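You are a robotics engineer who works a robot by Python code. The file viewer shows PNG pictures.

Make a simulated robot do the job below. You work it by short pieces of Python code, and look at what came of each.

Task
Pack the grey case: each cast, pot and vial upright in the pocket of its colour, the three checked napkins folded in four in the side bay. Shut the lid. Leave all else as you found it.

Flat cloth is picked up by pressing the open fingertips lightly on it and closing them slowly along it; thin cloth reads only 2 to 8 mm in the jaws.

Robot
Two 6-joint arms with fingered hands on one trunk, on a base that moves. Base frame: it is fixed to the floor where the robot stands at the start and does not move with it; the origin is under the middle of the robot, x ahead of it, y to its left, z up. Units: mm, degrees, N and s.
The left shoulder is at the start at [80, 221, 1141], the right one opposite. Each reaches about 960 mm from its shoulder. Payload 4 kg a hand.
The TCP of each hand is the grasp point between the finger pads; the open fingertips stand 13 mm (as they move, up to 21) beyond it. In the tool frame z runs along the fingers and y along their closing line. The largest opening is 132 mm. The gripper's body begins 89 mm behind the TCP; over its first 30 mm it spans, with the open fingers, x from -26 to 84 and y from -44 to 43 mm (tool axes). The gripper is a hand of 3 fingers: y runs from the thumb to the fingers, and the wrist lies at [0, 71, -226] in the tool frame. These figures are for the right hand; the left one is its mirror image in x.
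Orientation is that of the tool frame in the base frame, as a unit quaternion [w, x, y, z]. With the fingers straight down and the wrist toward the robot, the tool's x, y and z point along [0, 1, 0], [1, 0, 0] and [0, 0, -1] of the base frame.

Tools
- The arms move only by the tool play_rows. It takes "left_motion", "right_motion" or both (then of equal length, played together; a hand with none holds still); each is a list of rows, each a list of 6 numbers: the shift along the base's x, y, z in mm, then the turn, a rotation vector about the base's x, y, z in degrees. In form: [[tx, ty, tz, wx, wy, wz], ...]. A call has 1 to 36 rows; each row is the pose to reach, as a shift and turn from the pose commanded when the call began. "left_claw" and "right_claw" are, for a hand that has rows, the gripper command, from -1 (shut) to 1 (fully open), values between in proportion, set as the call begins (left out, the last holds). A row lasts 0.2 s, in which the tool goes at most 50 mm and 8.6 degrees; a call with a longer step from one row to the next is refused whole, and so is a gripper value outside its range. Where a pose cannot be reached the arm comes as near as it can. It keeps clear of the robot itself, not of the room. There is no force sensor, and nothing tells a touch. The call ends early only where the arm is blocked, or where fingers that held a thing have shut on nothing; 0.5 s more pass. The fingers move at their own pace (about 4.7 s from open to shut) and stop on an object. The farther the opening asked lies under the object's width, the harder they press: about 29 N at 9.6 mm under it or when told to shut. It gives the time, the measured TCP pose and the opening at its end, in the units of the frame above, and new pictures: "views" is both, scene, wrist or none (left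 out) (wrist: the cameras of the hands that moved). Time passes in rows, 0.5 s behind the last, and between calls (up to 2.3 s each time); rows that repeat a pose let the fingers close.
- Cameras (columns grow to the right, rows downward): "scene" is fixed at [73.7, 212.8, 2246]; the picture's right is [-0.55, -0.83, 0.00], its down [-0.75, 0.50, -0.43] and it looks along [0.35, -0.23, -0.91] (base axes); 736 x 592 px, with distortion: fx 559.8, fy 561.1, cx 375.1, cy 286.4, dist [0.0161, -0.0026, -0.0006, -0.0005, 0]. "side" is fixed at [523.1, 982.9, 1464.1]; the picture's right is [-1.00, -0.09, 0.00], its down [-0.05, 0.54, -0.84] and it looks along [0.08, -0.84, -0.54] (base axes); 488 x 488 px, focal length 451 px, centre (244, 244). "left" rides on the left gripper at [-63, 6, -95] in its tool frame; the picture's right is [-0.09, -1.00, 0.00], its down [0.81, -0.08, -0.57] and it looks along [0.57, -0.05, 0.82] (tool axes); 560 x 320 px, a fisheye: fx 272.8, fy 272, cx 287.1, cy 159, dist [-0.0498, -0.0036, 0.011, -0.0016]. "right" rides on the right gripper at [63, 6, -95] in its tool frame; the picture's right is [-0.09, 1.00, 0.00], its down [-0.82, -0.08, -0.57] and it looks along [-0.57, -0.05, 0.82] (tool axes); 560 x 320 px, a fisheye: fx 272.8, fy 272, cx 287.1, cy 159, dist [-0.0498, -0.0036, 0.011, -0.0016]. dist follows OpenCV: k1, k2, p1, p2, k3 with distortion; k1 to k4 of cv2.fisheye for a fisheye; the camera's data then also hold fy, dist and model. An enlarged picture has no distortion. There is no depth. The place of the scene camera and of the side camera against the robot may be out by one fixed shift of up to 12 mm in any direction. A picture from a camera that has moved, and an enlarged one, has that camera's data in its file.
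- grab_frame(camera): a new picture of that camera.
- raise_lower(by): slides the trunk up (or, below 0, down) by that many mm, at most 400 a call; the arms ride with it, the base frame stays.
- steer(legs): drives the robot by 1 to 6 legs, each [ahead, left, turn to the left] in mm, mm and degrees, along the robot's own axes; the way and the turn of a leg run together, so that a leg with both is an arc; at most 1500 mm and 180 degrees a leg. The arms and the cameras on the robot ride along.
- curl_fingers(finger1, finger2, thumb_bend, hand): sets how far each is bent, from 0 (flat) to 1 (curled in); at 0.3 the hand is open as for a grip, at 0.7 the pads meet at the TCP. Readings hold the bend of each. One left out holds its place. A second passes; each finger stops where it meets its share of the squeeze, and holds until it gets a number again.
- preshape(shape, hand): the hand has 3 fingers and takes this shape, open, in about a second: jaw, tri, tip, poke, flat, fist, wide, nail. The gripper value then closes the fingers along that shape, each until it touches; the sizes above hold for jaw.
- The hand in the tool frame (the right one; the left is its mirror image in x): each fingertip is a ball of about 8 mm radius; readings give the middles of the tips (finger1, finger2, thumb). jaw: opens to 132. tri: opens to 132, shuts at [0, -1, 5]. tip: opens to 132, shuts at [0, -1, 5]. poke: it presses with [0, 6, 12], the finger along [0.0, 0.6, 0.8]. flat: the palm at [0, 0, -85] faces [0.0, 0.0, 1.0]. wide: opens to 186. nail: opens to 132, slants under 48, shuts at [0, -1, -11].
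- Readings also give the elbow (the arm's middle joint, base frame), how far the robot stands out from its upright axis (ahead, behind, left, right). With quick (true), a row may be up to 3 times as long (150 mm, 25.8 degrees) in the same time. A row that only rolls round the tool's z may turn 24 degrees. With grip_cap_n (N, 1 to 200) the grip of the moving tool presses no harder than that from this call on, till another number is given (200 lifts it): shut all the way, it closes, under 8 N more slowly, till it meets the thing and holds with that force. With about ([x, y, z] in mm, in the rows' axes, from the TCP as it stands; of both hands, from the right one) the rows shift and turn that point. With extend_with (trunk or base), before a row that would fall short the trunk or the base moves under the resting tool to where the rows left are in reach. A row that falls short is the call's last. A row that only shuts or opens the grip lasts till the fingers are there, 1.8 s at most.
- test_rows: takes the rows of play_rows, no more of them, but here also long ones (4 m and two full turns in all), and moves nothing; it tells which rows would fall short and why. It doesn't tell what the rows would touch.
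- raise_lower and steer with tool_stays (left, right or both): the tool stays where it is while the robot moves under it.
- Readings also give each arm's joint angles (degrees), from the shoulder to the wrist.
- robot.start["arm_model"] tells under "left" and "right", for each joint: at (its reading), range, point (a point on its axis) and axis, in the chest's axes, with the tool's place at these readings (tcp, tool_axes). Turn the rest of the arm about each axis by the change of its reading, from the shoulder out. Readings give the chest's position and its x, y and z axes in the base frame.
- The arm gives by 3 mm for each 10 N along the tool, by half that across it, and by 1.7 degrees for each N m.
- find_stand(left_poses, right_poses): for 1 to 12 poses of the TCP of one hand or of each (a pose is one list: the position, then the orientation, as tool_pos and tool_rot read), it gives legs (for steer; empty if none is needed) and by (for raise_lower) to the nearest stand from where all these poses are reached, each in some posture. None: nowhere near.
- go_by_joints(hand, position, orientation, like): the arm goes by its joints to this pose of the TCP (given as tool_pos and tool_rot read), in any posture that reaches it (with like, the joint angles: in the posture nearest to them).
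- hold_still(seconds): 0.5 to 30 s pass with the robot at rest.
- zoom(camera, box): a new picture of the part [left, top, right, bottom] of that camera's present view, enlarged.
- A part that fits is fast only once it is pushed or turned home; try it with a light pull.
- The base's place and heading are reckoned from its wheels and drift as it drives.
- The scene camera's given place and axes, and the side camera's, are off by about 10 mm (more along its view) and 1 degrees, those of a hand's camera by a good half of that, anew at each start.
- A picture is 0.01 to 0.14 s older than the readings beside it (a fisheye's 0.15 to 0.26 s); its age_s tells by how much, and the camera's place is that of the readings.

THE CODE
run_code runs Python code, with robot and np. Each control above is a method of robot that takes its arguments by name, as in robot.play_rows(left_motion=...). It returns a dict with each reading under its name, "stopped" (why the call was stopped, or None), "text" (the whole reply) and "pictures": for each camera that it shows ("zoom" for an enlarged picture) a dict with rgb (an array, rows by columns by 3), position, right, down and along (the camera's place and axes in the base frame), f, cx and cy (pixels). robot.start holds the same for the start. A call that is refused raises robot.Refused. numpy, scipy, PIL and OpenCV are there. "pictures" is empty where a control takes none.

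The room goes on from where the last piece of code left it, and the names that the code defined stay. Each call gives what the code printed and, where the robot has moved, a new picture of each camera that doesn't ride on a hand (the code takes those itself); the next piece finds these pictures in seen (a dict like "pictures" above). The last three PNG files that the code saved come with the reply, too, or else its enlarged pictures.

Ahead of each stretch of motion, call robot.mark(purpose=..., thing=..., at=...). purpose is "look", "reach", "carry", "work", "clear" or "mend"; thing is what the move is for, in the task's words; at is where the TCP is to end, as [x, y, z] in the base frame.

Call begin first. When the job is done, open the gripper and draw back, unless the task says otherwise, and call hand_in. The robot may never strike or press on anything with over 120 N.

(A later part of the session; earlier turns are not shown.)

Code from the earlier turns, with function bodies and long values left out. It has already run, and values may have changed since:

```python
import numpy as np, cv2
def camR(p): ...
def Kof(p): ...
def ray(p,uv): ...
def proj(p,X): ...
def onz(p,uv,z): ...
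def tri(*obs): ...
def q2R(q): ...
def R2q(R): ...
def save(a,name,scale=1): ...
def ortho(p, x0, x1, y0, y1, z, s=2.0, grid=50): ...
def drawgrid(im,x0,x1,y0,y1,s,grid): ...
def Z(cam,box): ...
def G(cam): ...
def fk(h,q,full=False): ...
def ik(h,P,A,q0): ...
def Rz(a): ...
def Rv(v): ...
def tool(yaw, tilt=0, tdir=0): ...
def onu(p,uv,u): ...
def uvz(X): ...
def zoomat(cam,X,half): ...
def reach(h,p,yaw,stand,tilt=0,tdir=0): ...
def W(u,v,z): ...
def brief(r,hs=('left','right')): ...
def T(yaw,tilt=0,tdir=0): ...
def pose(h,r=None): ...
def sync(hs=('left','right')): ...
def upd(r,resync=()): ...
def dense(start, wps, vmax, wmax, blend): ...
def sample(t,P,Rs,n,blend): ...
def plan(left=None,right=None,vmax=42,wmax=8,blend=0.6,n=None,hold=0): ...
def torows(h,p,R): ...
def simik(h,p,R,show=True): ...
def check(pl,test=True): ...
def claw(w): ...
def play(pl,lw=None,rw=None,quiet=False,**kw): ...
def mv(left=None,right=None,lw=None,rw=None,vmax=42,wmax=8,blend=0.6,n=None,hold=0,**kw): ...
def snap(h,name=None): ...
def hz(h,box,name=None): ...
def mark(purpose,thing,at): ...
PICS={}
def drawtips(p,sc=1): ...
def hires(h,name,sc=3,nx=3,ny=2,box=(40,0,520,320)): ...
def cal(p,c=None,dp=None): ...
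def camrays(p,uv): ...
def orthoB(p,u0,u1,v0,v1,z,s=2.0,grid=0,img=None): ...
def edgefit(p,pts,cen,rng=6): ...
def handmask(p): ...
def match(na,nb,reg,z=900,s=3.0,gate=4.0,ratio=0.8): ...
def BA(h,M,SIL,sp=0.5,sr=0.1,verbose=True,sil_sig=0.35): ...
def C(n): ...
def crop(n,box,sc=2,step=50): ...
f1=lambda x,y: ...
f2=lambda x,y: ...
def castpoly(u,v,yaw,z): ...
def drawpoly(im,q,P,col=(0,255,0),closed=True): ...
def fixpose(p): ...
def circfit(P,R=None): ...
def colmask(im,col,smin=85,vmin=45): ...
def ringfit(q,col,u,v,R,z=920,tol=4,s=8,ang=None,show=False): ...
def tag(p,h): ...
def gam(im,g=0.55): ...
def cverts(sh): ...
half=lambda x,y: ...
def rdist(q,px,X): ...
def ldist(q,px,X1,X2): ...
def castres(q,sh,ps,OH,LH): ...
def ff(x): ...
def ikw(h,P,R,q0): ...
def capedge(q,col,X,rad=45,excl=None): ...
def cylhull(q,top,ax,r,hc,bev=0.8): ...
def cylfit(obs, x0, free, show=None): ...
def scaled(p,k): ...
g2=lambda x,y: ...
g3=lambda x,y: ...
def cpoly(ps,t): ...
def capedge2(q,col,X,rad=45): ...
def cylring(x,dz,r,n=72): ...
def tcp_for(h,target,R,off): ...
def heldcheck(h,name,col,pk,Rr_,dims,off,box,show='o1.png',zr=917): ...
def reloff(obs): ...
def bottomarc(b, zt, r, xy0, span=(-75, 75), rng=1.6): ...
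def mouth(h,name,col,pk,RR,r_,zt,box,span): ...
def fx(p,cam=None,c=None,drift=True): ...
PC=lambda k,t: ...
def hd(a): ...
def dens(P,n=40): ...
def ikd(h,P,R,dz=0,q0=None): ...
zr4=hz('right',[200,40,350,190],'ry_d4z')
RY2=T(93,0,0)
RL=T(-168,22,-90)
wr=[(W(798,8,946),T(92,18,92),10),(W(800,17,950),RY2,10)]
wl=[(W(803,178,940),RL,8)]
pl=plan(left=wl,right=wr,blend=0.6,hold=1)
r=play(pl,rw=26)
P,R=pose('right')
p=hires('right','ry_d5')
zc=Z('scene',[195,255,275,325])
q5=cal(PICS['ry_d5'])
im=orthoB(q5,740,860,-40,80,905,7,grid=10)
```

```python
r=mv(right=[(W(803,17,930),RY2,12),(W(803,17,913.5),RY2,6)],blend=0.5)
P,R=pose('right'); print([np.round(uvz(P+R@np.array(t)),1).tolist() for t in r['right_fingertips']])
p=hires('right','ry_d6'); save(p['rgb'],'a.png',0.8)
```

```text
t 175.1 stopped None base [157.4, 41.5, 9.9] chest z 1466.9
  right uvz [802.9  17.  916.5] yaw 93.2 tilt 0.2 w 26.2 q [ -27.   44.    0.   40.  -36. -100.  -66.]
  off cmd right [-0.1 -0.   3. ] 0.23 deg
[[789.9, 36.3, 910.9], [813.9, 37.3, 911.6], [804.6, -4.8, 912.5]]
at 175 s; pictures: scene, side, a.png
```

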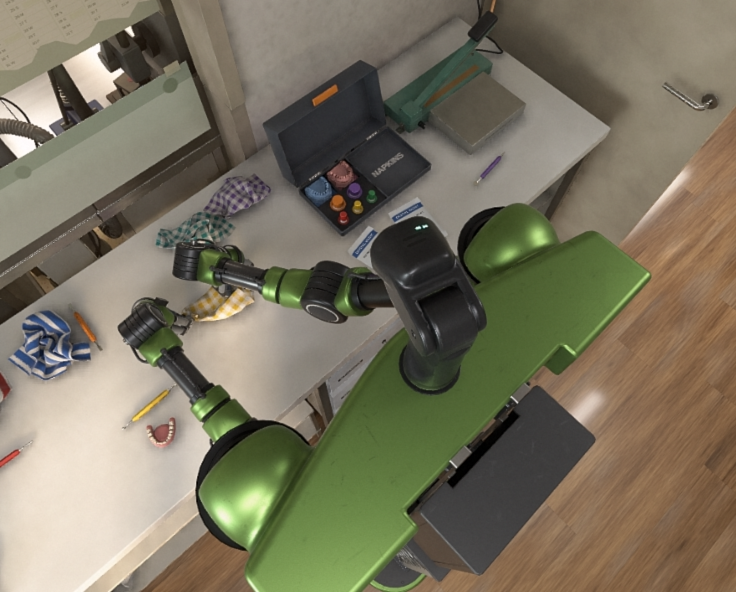

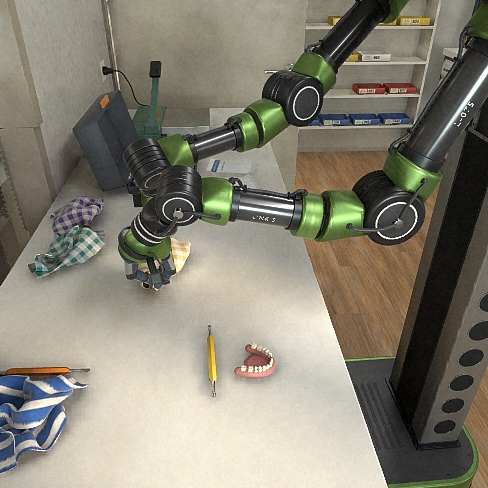

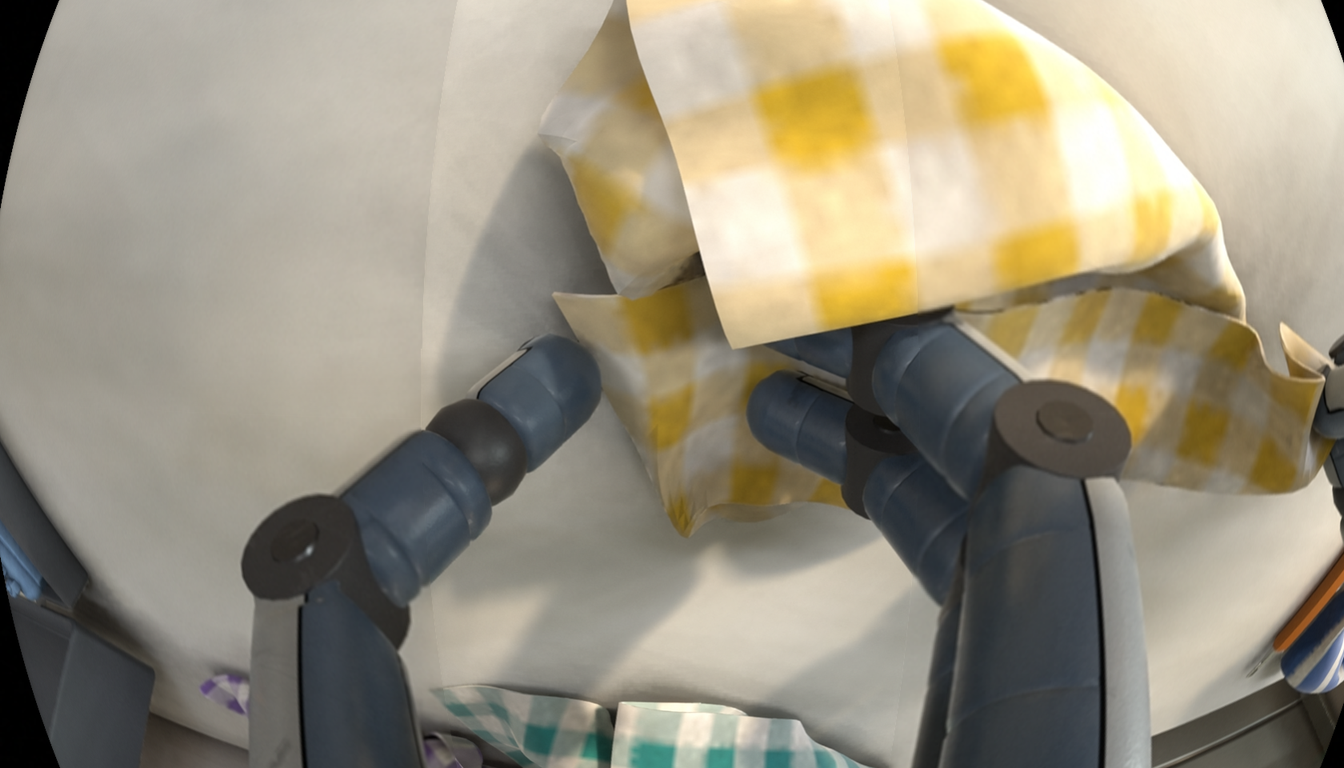

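```python
z6=hz('right',[215,105,345,235],'ry_d6z'); save(gam(z6['rgb'],0.7),'a.png',1.7)
zl=hz('left',[150,190,330,320],'ly_d6z'); save(gam(zl['rgb'],0.8),'b.png',1.6)
zc=Z('scene',[215,255,285,315]); save(zc['rgb'],'c.png',1.0)
```

```text
at 175 s; pictures: a.png, b.png, c.png
```

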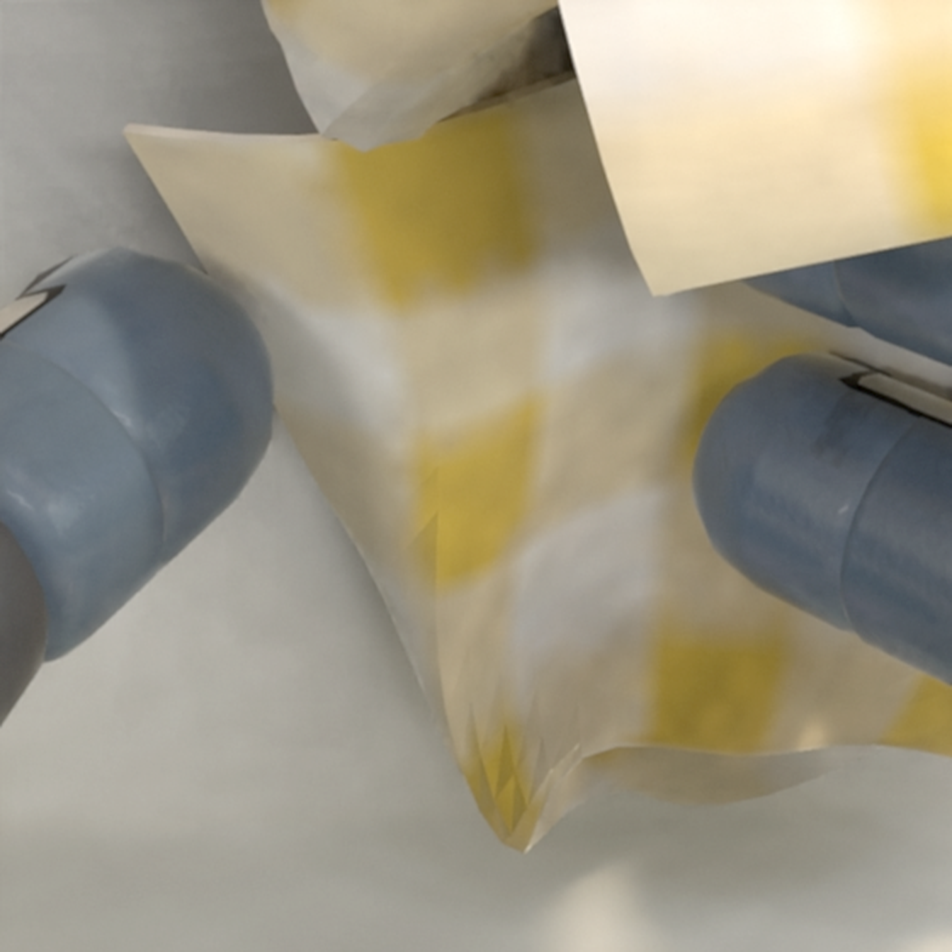

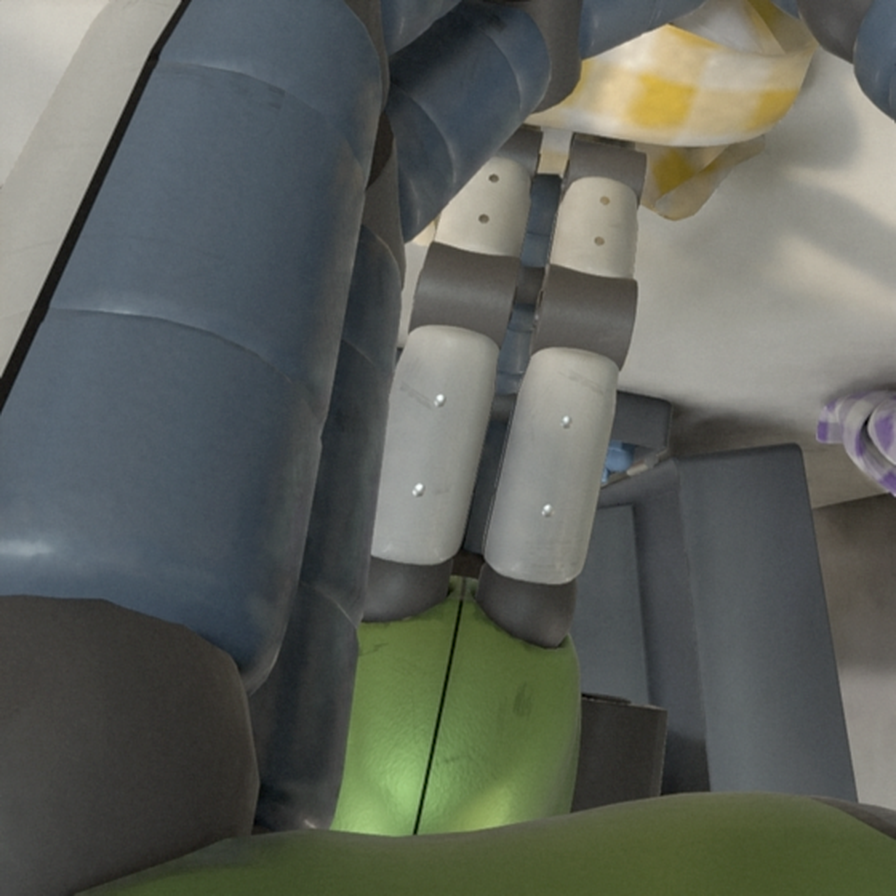

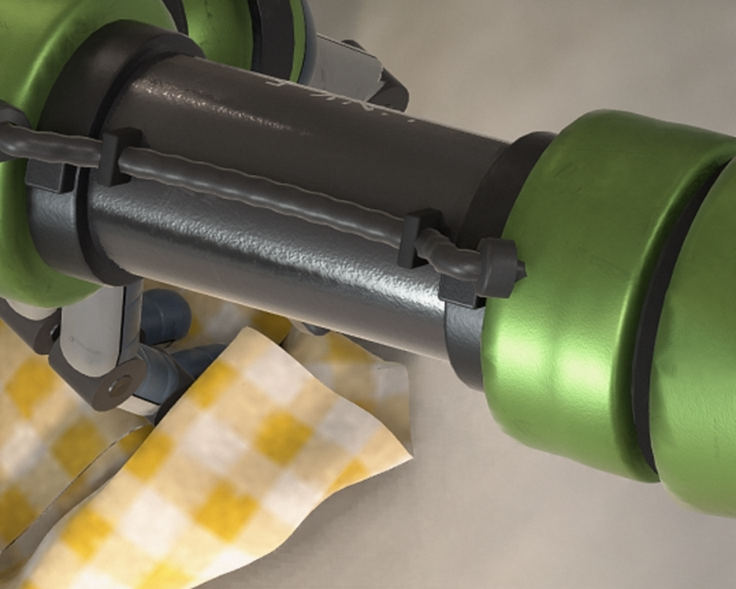

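```python
RY2b=T(93,4.5,93)
r=mv(right=[(W(803,17.5,912.8),RY2b)],n=2)
r=mv(right=[(W(803,17.5,912.8),RY2b)],rw=0,n=1,hold=5,grip_cap_n=7)
print(r['right_fingertips'])
p=hires('right','ry_d7'); save(p['rgb'],'a.png',0.8)
```

```text
t 176.1 stopped None base [157.4, 41.5, 9.9] chest z 1466.8
  right uvz [803.1  16.6 915.6] yaw 93.1 tilt 4.2 w 26.9 q [ -26.   41.    0.   45.  -33. -100.  -68.]
  off cmd right [ 0.1 -0.9  2.8] 0.35 deg
t 179.2 stopped None base [157.4, 41.5, 9.9] chest z 1466.8
  right uvz [803.2  17.5 916.5] yaw 93.2 tilt 4.5 w 0.0 q [ -26.   41.    0.   46.  -33. -100.  -68.]
  off cmd right [0.2 0.  3.7] 0.31 deg
[[12.8, 5.6, 5.8], [-11.9, 7.1, 5.8], [0.0, -7.6, 6.2]]
at 179 s; pictures: scene, side, a.png
```

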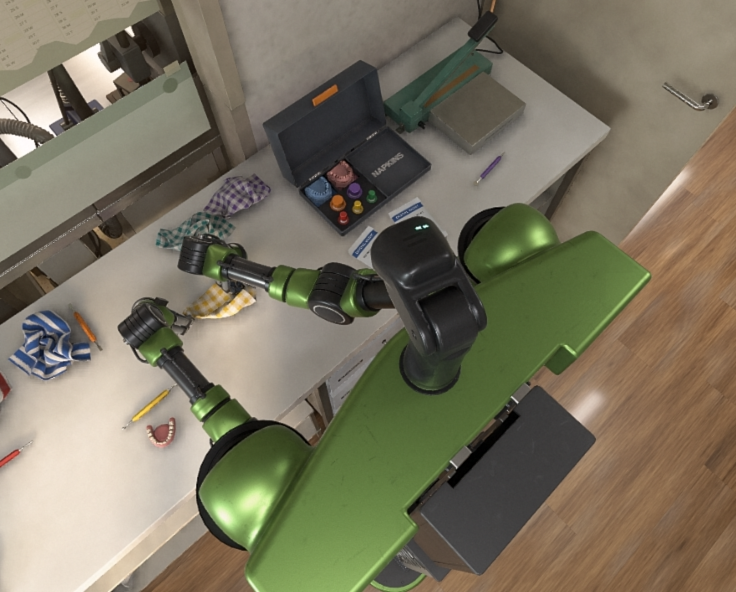

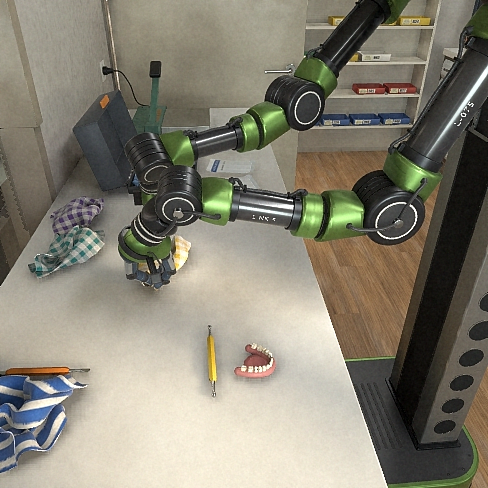

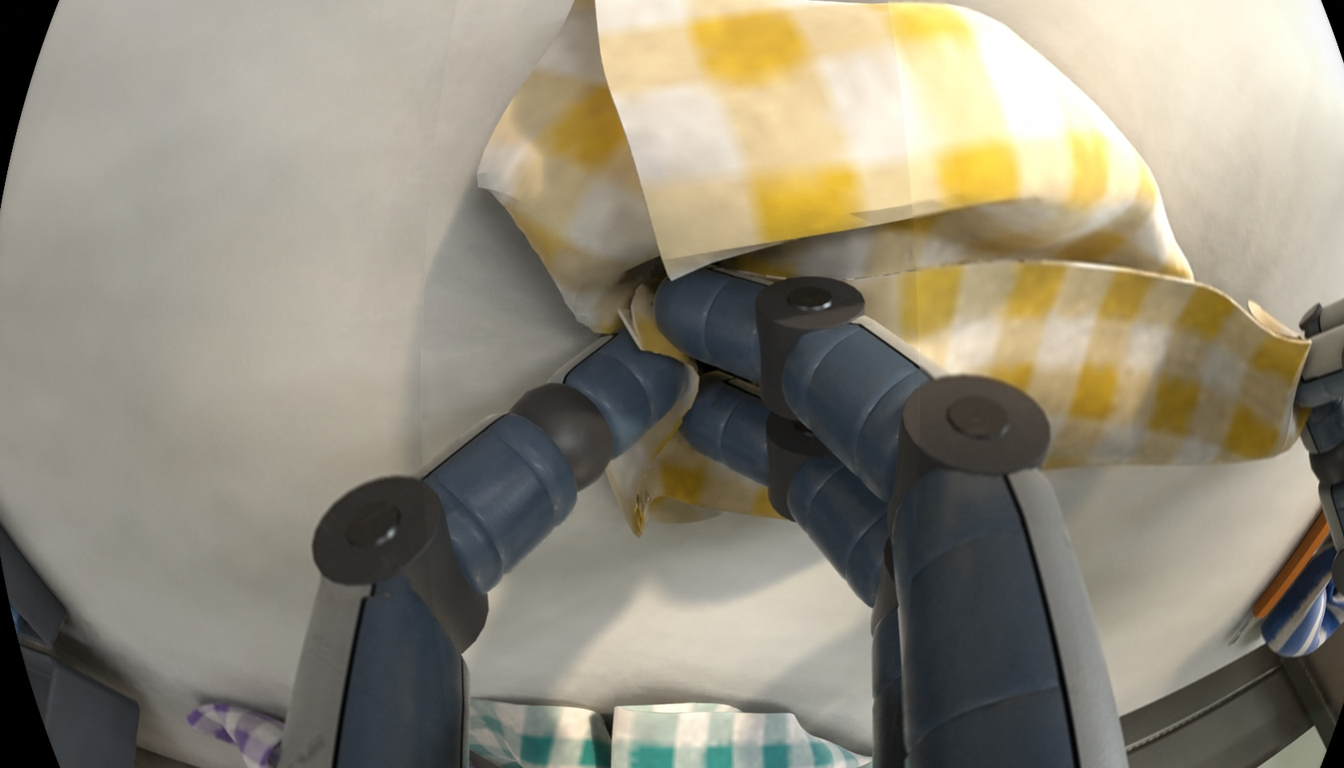

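```python
wl=[(W(802,176,965),T(-168,20,-90),14),(W(770,160,1050),T(-170,14,-90),30),(W(700,132,1125),T(-172,10,-90),30)]
wr=[(W(802,13,950),T(97,10,90),14),(W(770,-6,1046),T(122,18,80),30),(W(700,-36,1125),T(150,18,70),30)]
pl=plan(left=wl,right=wr,blend=0.7); check(pl)
d=np.linalg.norm(pl['left'][0]-pl['right'][0],axis=1); print(np.round(d))
def wrists(pl): 
    o=[pl[h][0]+pl[h][1]@np.array([0,71,-226.]) for h in ('left','right')]; return np.round(np.linalg.norm(o[0]-o[1],axis=1))
print(wrists(pl))
```

```text
left rows 10 maxerr 0 at 0 min [ -12.   16.    0.   87.   -5.  -99. -162.] max [  -0.   17.    0.  123.   10.  -65. -159.] end [ -12.   16.    0.  123.   -5.  -99. -159.]
right rows 10 maxerr 0 at 8 min [ -25.   15.    0.   50.  -32. -103. -133.] max [ -20.   39.    0.  123.  -18. -101.  -72.] end [ -20.   15.    0.  123.  -18. -101. -133.]
every row is in reach
left fingertips at the last pose, as now bent (base frame): [[660.0, 253.0, 1118.0], [666.0, 230.0, 1122.0], [672.0, 245.0, 1121.0]]
right fingertips at the last pose, as now bent (base frame): [[687.0, 71.0, 1117.0], [694.0, 92.0, 1124.0], [703.0, 77.0, 1119.0]]
[163. 163. 163. 163. 164. 164. 164. 165. 167. 168.]
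[195. 199. 201. 203. 208. 213. 217. 219. 223. 229.]
at 179 s; pictures: scene, side
```

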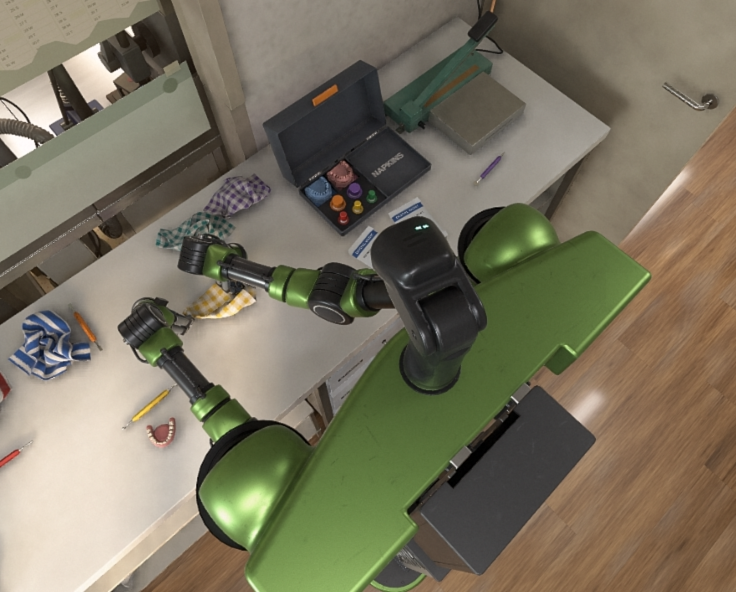

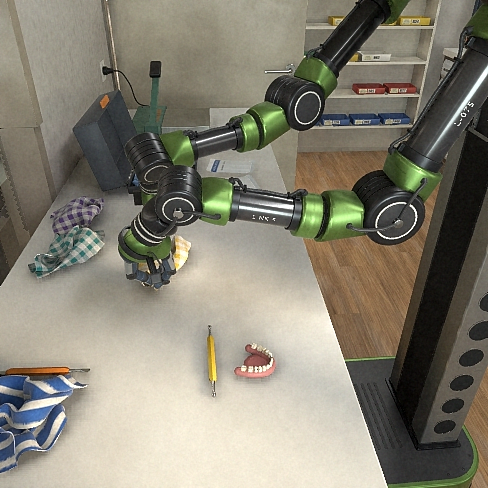

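```python
for u,v in ((700,-36),(740,-60),(740,-100)):
  for ps,tl,td in ((95,35,95),(95,45,95),(105,35,100),(115,30,100),(125,30,110),(115,40,110),(135,25,120)):
    q,e=ikd('right',W(u,v,1115),T(ps,tl,td)); print((u,v),(ps,tl,td),int(e),np.round(q))
```

```text
(700, -36) (95, 35, 95) 76 [ -10.   17.    0.  107.   -3. -115.  -87.]
(700, -36) (95, 45, 95) 62 [  -6.   17.    0.  107.    9. -115.  -85.]
(700, -36) (105, 35, 100) 60 [ -10.   19.    0.  107.   -3. -115.  -96.]
(700, -36) (115, 30, 100) 39 [ -13.   20.    0.  110.   -9. -115. -105.]
(700, -36) (125, 30, 110) 30 [ -12.   22.    0.  108.   -8. -115. -114.]
(700, -36) (115, 40, 110) 52 [  -8.   22.    0.  103.    3. -115. -104.]
(700, -36) (135, 25, 120) 20 [ -15.   24.    0.  107.  -12. -115. -124.]
(740, -60) (95, 35, 95) 64 [  -6.   24.    0.   98.   -3. -115.  -91.]
(740, -60) (95, 45, 95) 52 [  -2.   24.    0.   97.    9. -115.  -89.]
(740, -60) (105, 35, 100) 47 [  -7.   26.    0.   99.   -3. -115. -100.]
(740, -60) (115, 30, 100) 25 [  -9.   26.    0.  103.   -9. -115. -108.]
(740, -60) (125, 30, 110) 15 [  -9.   28.    0.  101.   -7. -115. -117.]
(740, -60) (115, 40, 110) 38 [  -5.   29.    0.   94.    3. -115. -108.]
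(740, -60) (135, 25, 120) 3 [ -11.   29.    0.  101.  -11. -115. -127.]
(740, -100) (95, 35, 95) 64 [  -2.   24.    0.   99.   -3. -115.  -95.]
(740, -100) (95, 45, 95) 55 [   2.   24.    0.   97.    9. -115.  -93.]
(740, -100) (105, 35, 100) 47 [  -2.   25.    0.  100.   -3. -115. -104.]
(740, -100) (115, 30, 100) 24 [  -4.   25.    0.  104.   -8. -115. -112.]
(740, -100) (125, 30, 110) 15 [  -4.   27.    0.  102.   -6. -115. -121.]
(740, -100) (115, 40, 110) 40 [  -0.   28.    0.   94.    3. -115. -112.]
(740, -100) (135, 25, 120) 3 [  -7.   28.    0.  102.  -10. -115. -131.]
at 179 s; pictures: none, as the robot has not moved
```

```python
wl=[(W(802,176,965),T(-168,20,-90),14),(W(775,155,1050),T(-170,14,-90),30),(W(715,120,1122),T(-172,10,-90),30)]
wr=[(W(802,13,950),T(97,10,90),14),(W(775,-11,1046),T(120,18,80),30),(W(715,-48,1122),T(140,18,75),30)]
pl=plan(left=wl,right=wr,blend=0.7); check(pl); print(wrists(pl))
mark('work','yellow checked napkin',wr[-1][0])
r=play(pl,lw=0,rw=0,grip_cap_n=16)
print(r['right_fingertips'])
p=hires('right','ry_e1'); save(p['rgb'],'a.png',0.6)
p=hires('left','ly_e1'); save(p['rgb'],'c.png',0.6)
z=Z('side',[100,130,260,290]); save(z['rgb'],'b.png',1.5)
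```

```text
left rows 10 maxerr 0 at 0 min [ -13.   17.    0.   87.   -6.  -98. -162.] max [   0.   18.    0.  119.   10.  -65. -158.] end [ -13.   18.    0.  119.   -6.  -98. -158.]
right rows 10 maxerr 0 at 9 min [ -25.   18.    0.   50.  -32. -106. -127.] max [ -18.   39.    0.  119.  -21. -101.  -72.] end [ -18.   18.    0.  119.  -21. -106. -127.]
every row is in reach
left fingertips at the last pose, as now bent (base frame): [[677.0, 244.0, 1115.0], [683.0, 221.0, 1119.0], [689.0, 235.0, 1118.0]]
right fingertips at the last pose, as now bent (base frame): [[702.0, 63.0, 1114.0], [713.0, 83.0, 1121.0], [719.0, 67.0, 1116.0]]
[195. 199. 201. 202. 206. 211. 215. 216. 218. 221.]
t 181.9 stopped None base [157.4, 41.5, 9.9] chest z 1466.7
  left uvz [ 714.5  119.9 1122. ] yaw -172.2 tilt 10.1 w 0.0 q [ -13.   18.    0.  120.   -6.  -98. -159.]
  right uvz [ 714.6  -49.4 1122.2] yaw 140.9 tilt 17.7 w 0.0 q [ -18.   18.    0.  119.  -21. -106. -127.]
  off cmd left [-0.5 -0.1  0. ] 0.19 deg
  off cmd right [-0.4 -1.4  0.2] 0.34 deg
[[12.8, 5.6, 5.8], [-12.0, 6.4, 5.9], [0.5, -4.6, 5.3]]
at 185 s; pictures: scene, side, a.png, c.png, b.png
```

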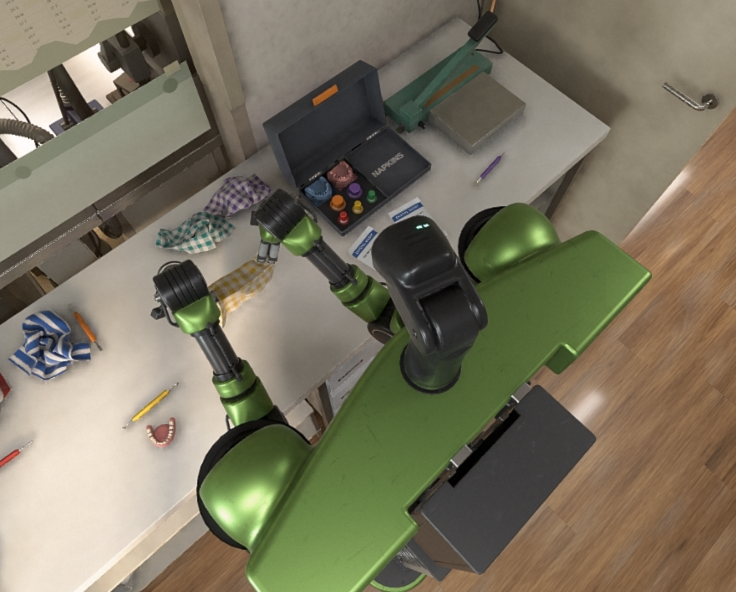

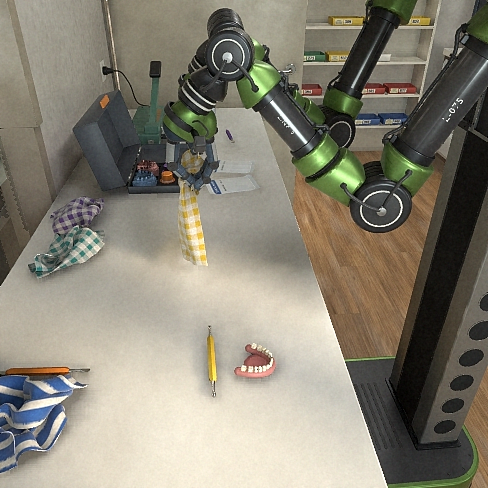

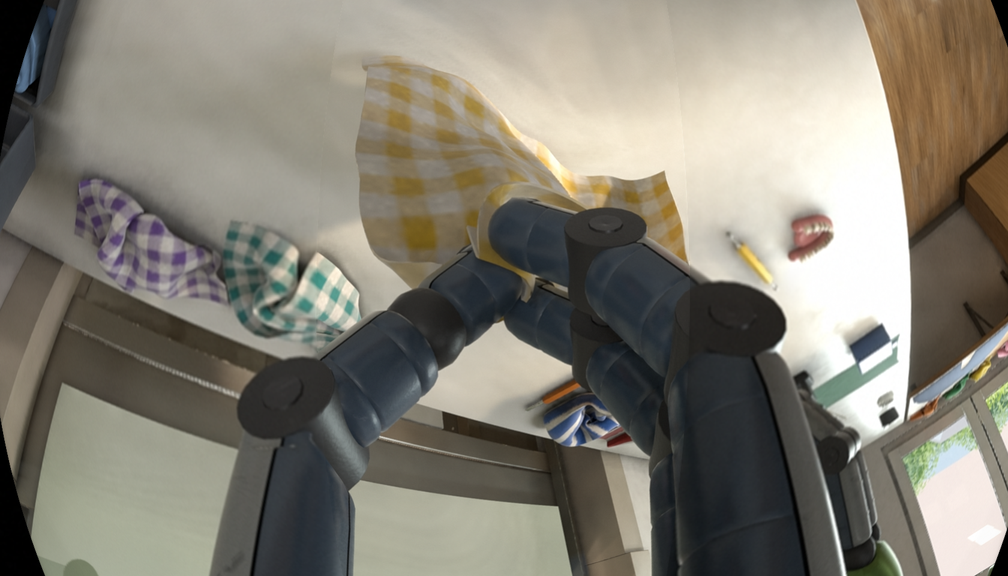

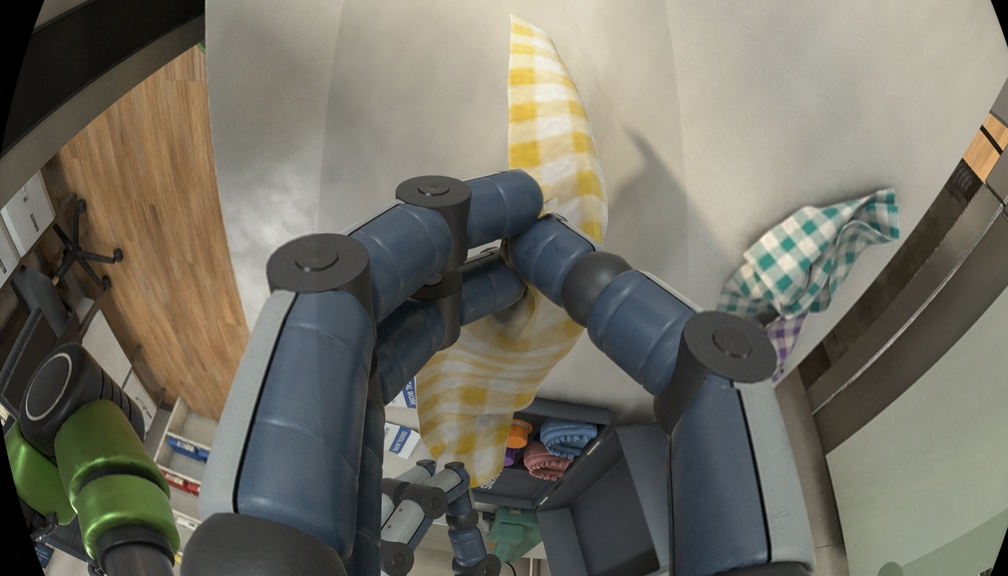

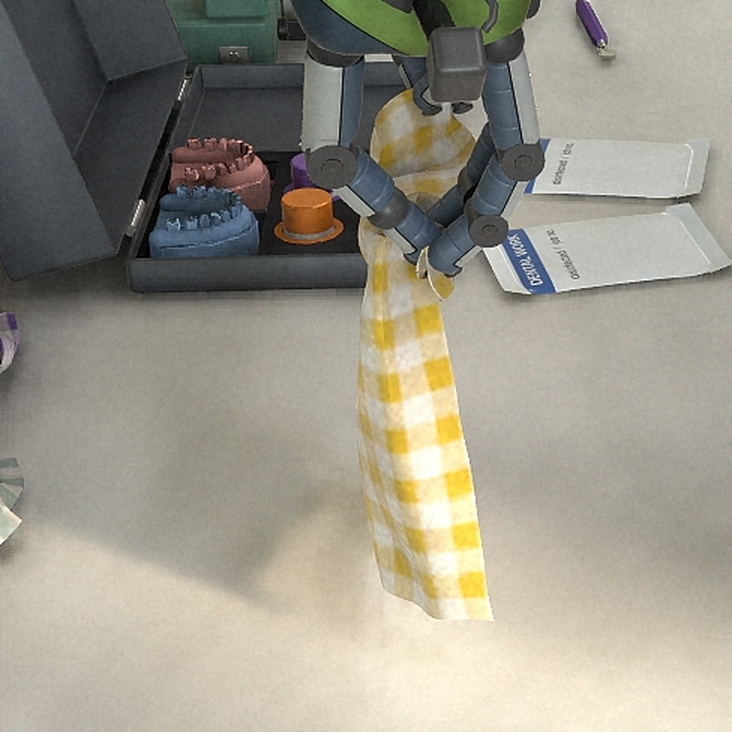

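```python
ql=cal(PICS['ly_e1']); qr=cal(PICS['ry_e1']); qs=fx(z,'side')
X,e=tri((ql,np.array((511,14))/0.6),(qs,np.array((493,620))/1.5),(qr,np.array((665,171))/0.6)); print('Y4',uvz(X),e)
for zz in (905,915,925,935): print('Y3',zz,uvz(onz(qr,np.array((364,66))/0.6,zz)))
zc=Z('scene',[195,240,295,325]); save(zc['rgb'],'b.png',1.3)
zl=hz('left',[200,150,350,300],'ly_e1z'); save(gam(zl['rgb'],0.8),'c.png',1.4)
zr=hz('right',[180,20,400,170],'ry_e1z'); save(gam(zr['rgb'],0.8),'a.png',1.7)
```

```text
Y4 [696.3 133.2 935.8] [0.5937955310262415, 1.043214774486417, 0.491090120537505]
Y3 905 [777.9 -67.6 905. ]
Y3 915 [773.8 -69.3 915. ]
Y3 925 [769.7 -71.  925. ]
Y3 935 [765.6 -72.8 935. ]
at 185 s; pictures: b.png, c.png, a.png
```

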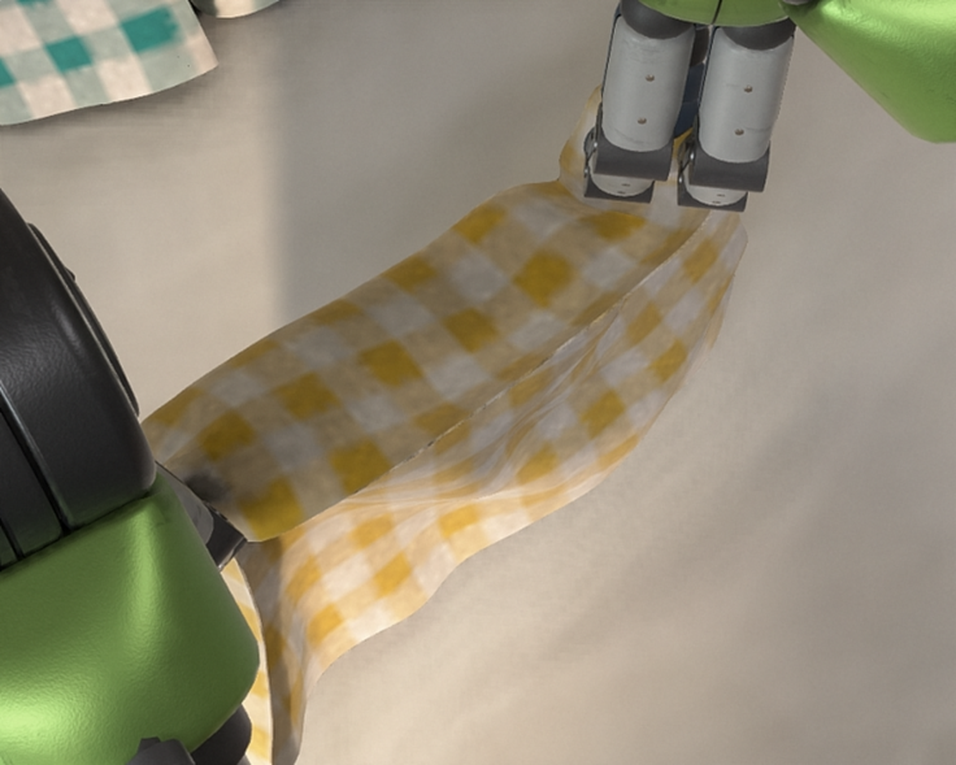

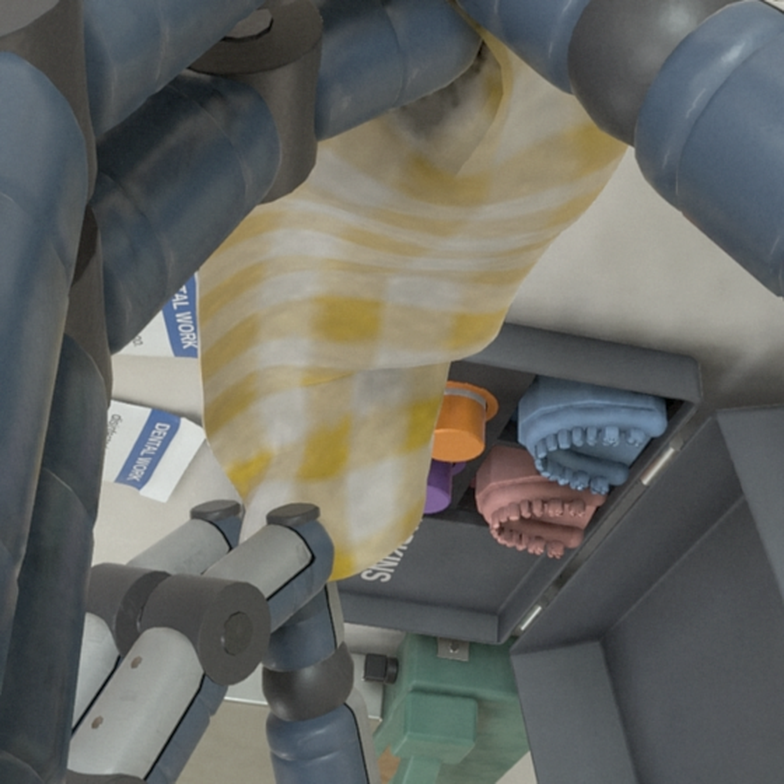

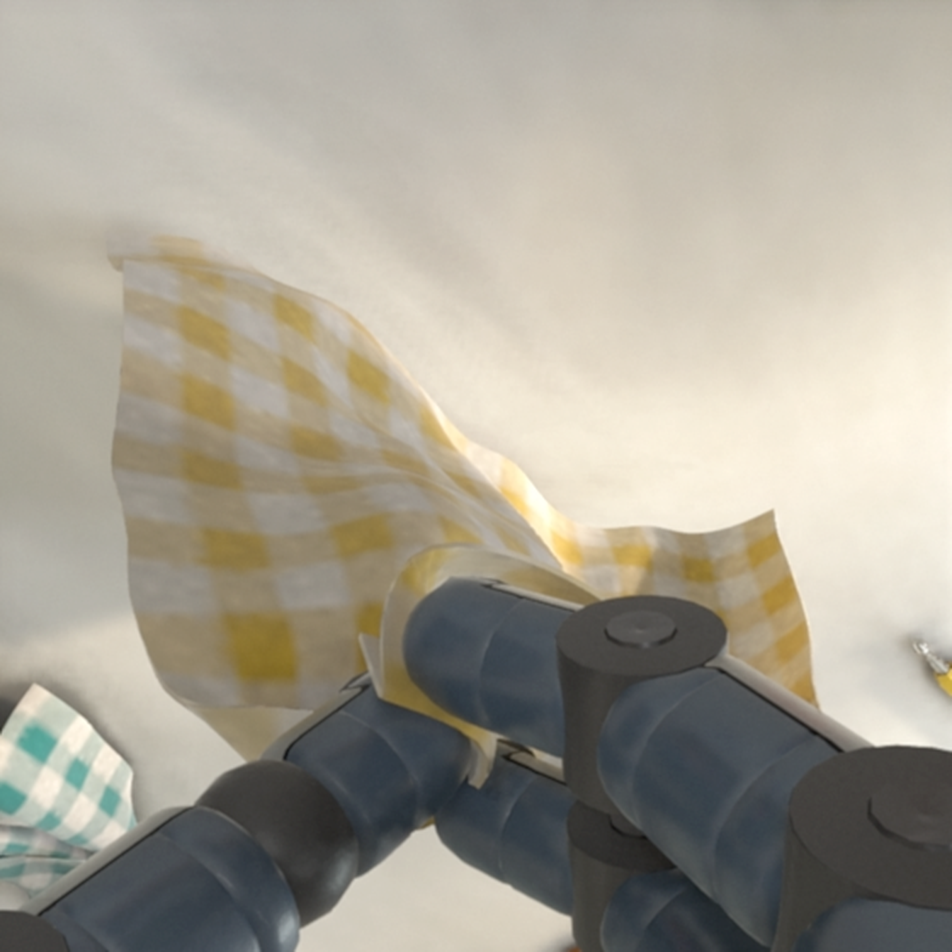

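```python
RLh=T(-174,10,-90); RRh=T(140,18,75)
path=[(716,1104,12),(735,1086,16),(790,1052,20),(850,1005,20),(872,980,16)]
wl=[(W(u,122,z-3),RLh,s) for u,z,s in path]
wr=[(W(u-6*min(1,i),-50,z+2),RRh,s) for i,(u,z,s) in enumerate(path)]
pl=plan(left=wl,right=wr,blend=0.7); check(pl)
mark('work','yellow checked napkin, first fold',wr[-1][0])
r=play(pl)
p=hires('right','ry_e2'); save(p['rgb'],'a.png',0.6)
p=hires('left','ly_e2'); save(p['rgb'],'c.png',0.6)
z=Z('side',[70,170,230,330]); save(z['rgb'],'b.png',1.5)
```

```text
left rows 13 maxerr 0 at 2 min [ -13.   16.    0.   73.   -5.  -96. -161.] max [  -9.   30.    0.  119.   -2.  -63. -159.] end [  -9.   30.    0.   73.   -2.  -63. -161.]
right rows 13 maxerr 0 at 2 min [ -18.   17.    0.   75.  -20. -104. -126.] max [ -13.   30.    0.  118.  -18.  -73. -120.] end [ -13.   30.    0.   75.  -18.  -73. -120.]
every row is in reach
left fingertips at the last pose, as now bent (base frame): [[832.0, 271.0, 970.0], [837.0, 248.0, 974.0], [844.0, 263.0, 973.0]]
right fingertips at the last pose, as now bent (base frame): [[851.0, 86.0, 974.0], [863.0, 105.0, 981.0], [867.0, 90.0, 977.0]]
t 188.9 stopped None base [157.4, 41.5, 9.9] chest z 1466.7
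  left uvz [871.1 121.7 977.1] yaw -174.1 tilt 10.1 w 0.0 q [  -9.   30.    0.   74.   -2.  -63. -162.]
  right uvz [865.3 -50.3 982.5] yaw 140.9 tilt 17.8 w 0.0 q [ -13.   29.    0.   76.  -18.  -74. -120.]
  off cmd left [-0.9 -0.3  0.1] 0.15 deg
  off cmd right [-0.7 -0.3  0.5] 0.24 deg
at 189 s; pictures: scene, side, a.png, c.png, b.png
```

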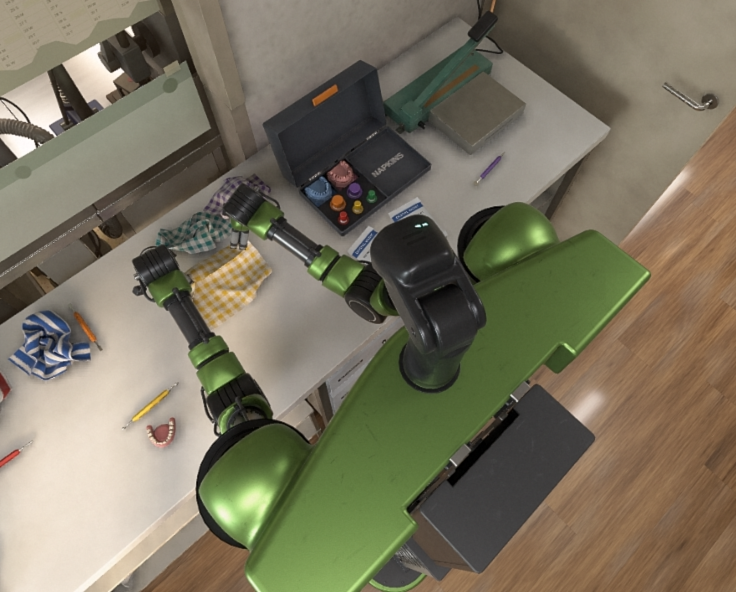

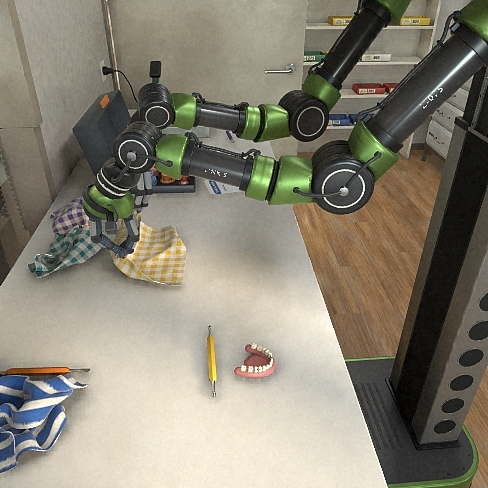

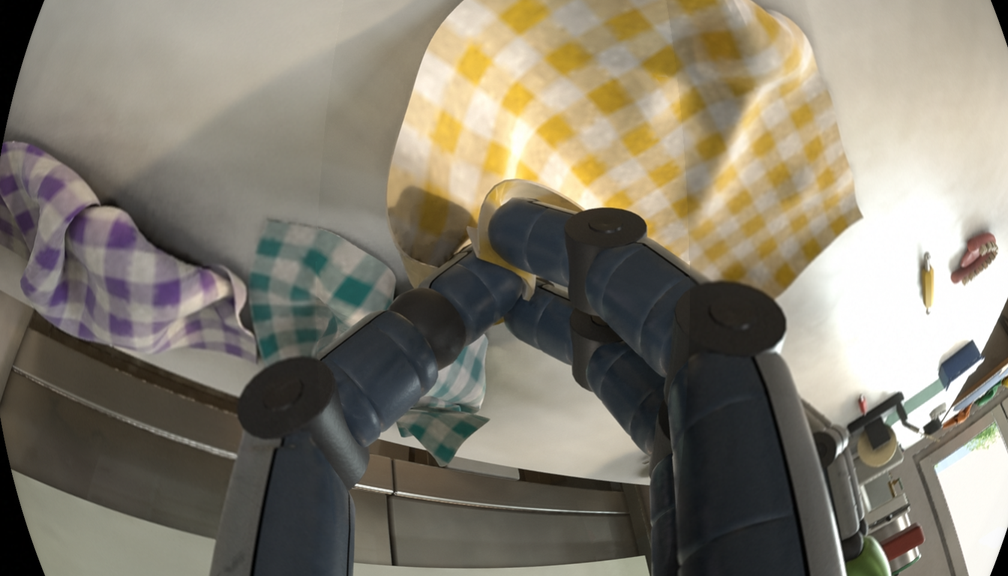

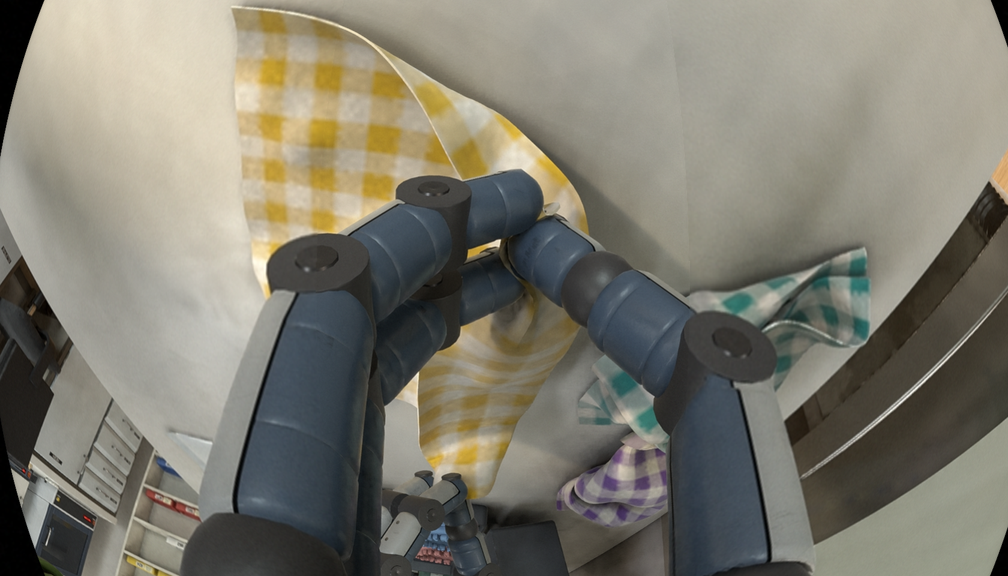

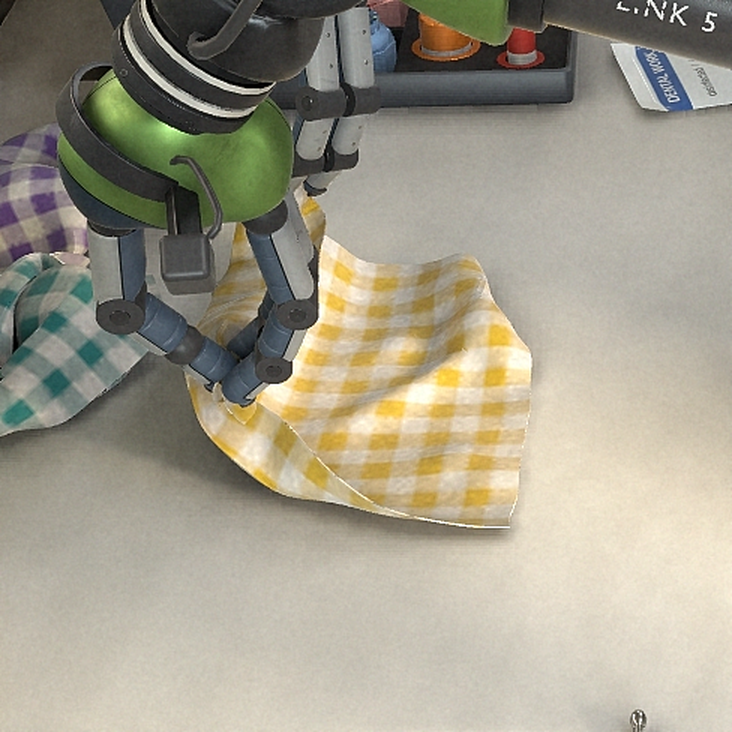

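```python
zc=Z('scene',[175,225,290,340]); qc=fx(zc,'scene')
save(orthoB(qc,690,910,-110,190,902,4,grid=20),'a.png',1)
save(zc['rgb'],'b.png',1.3)
z=Z('side',[125,210,205,290]); save(z['rgb'],'c.png',1.7)
```

```text
at 189 s; pictures: a.png, b.png, c.png
```

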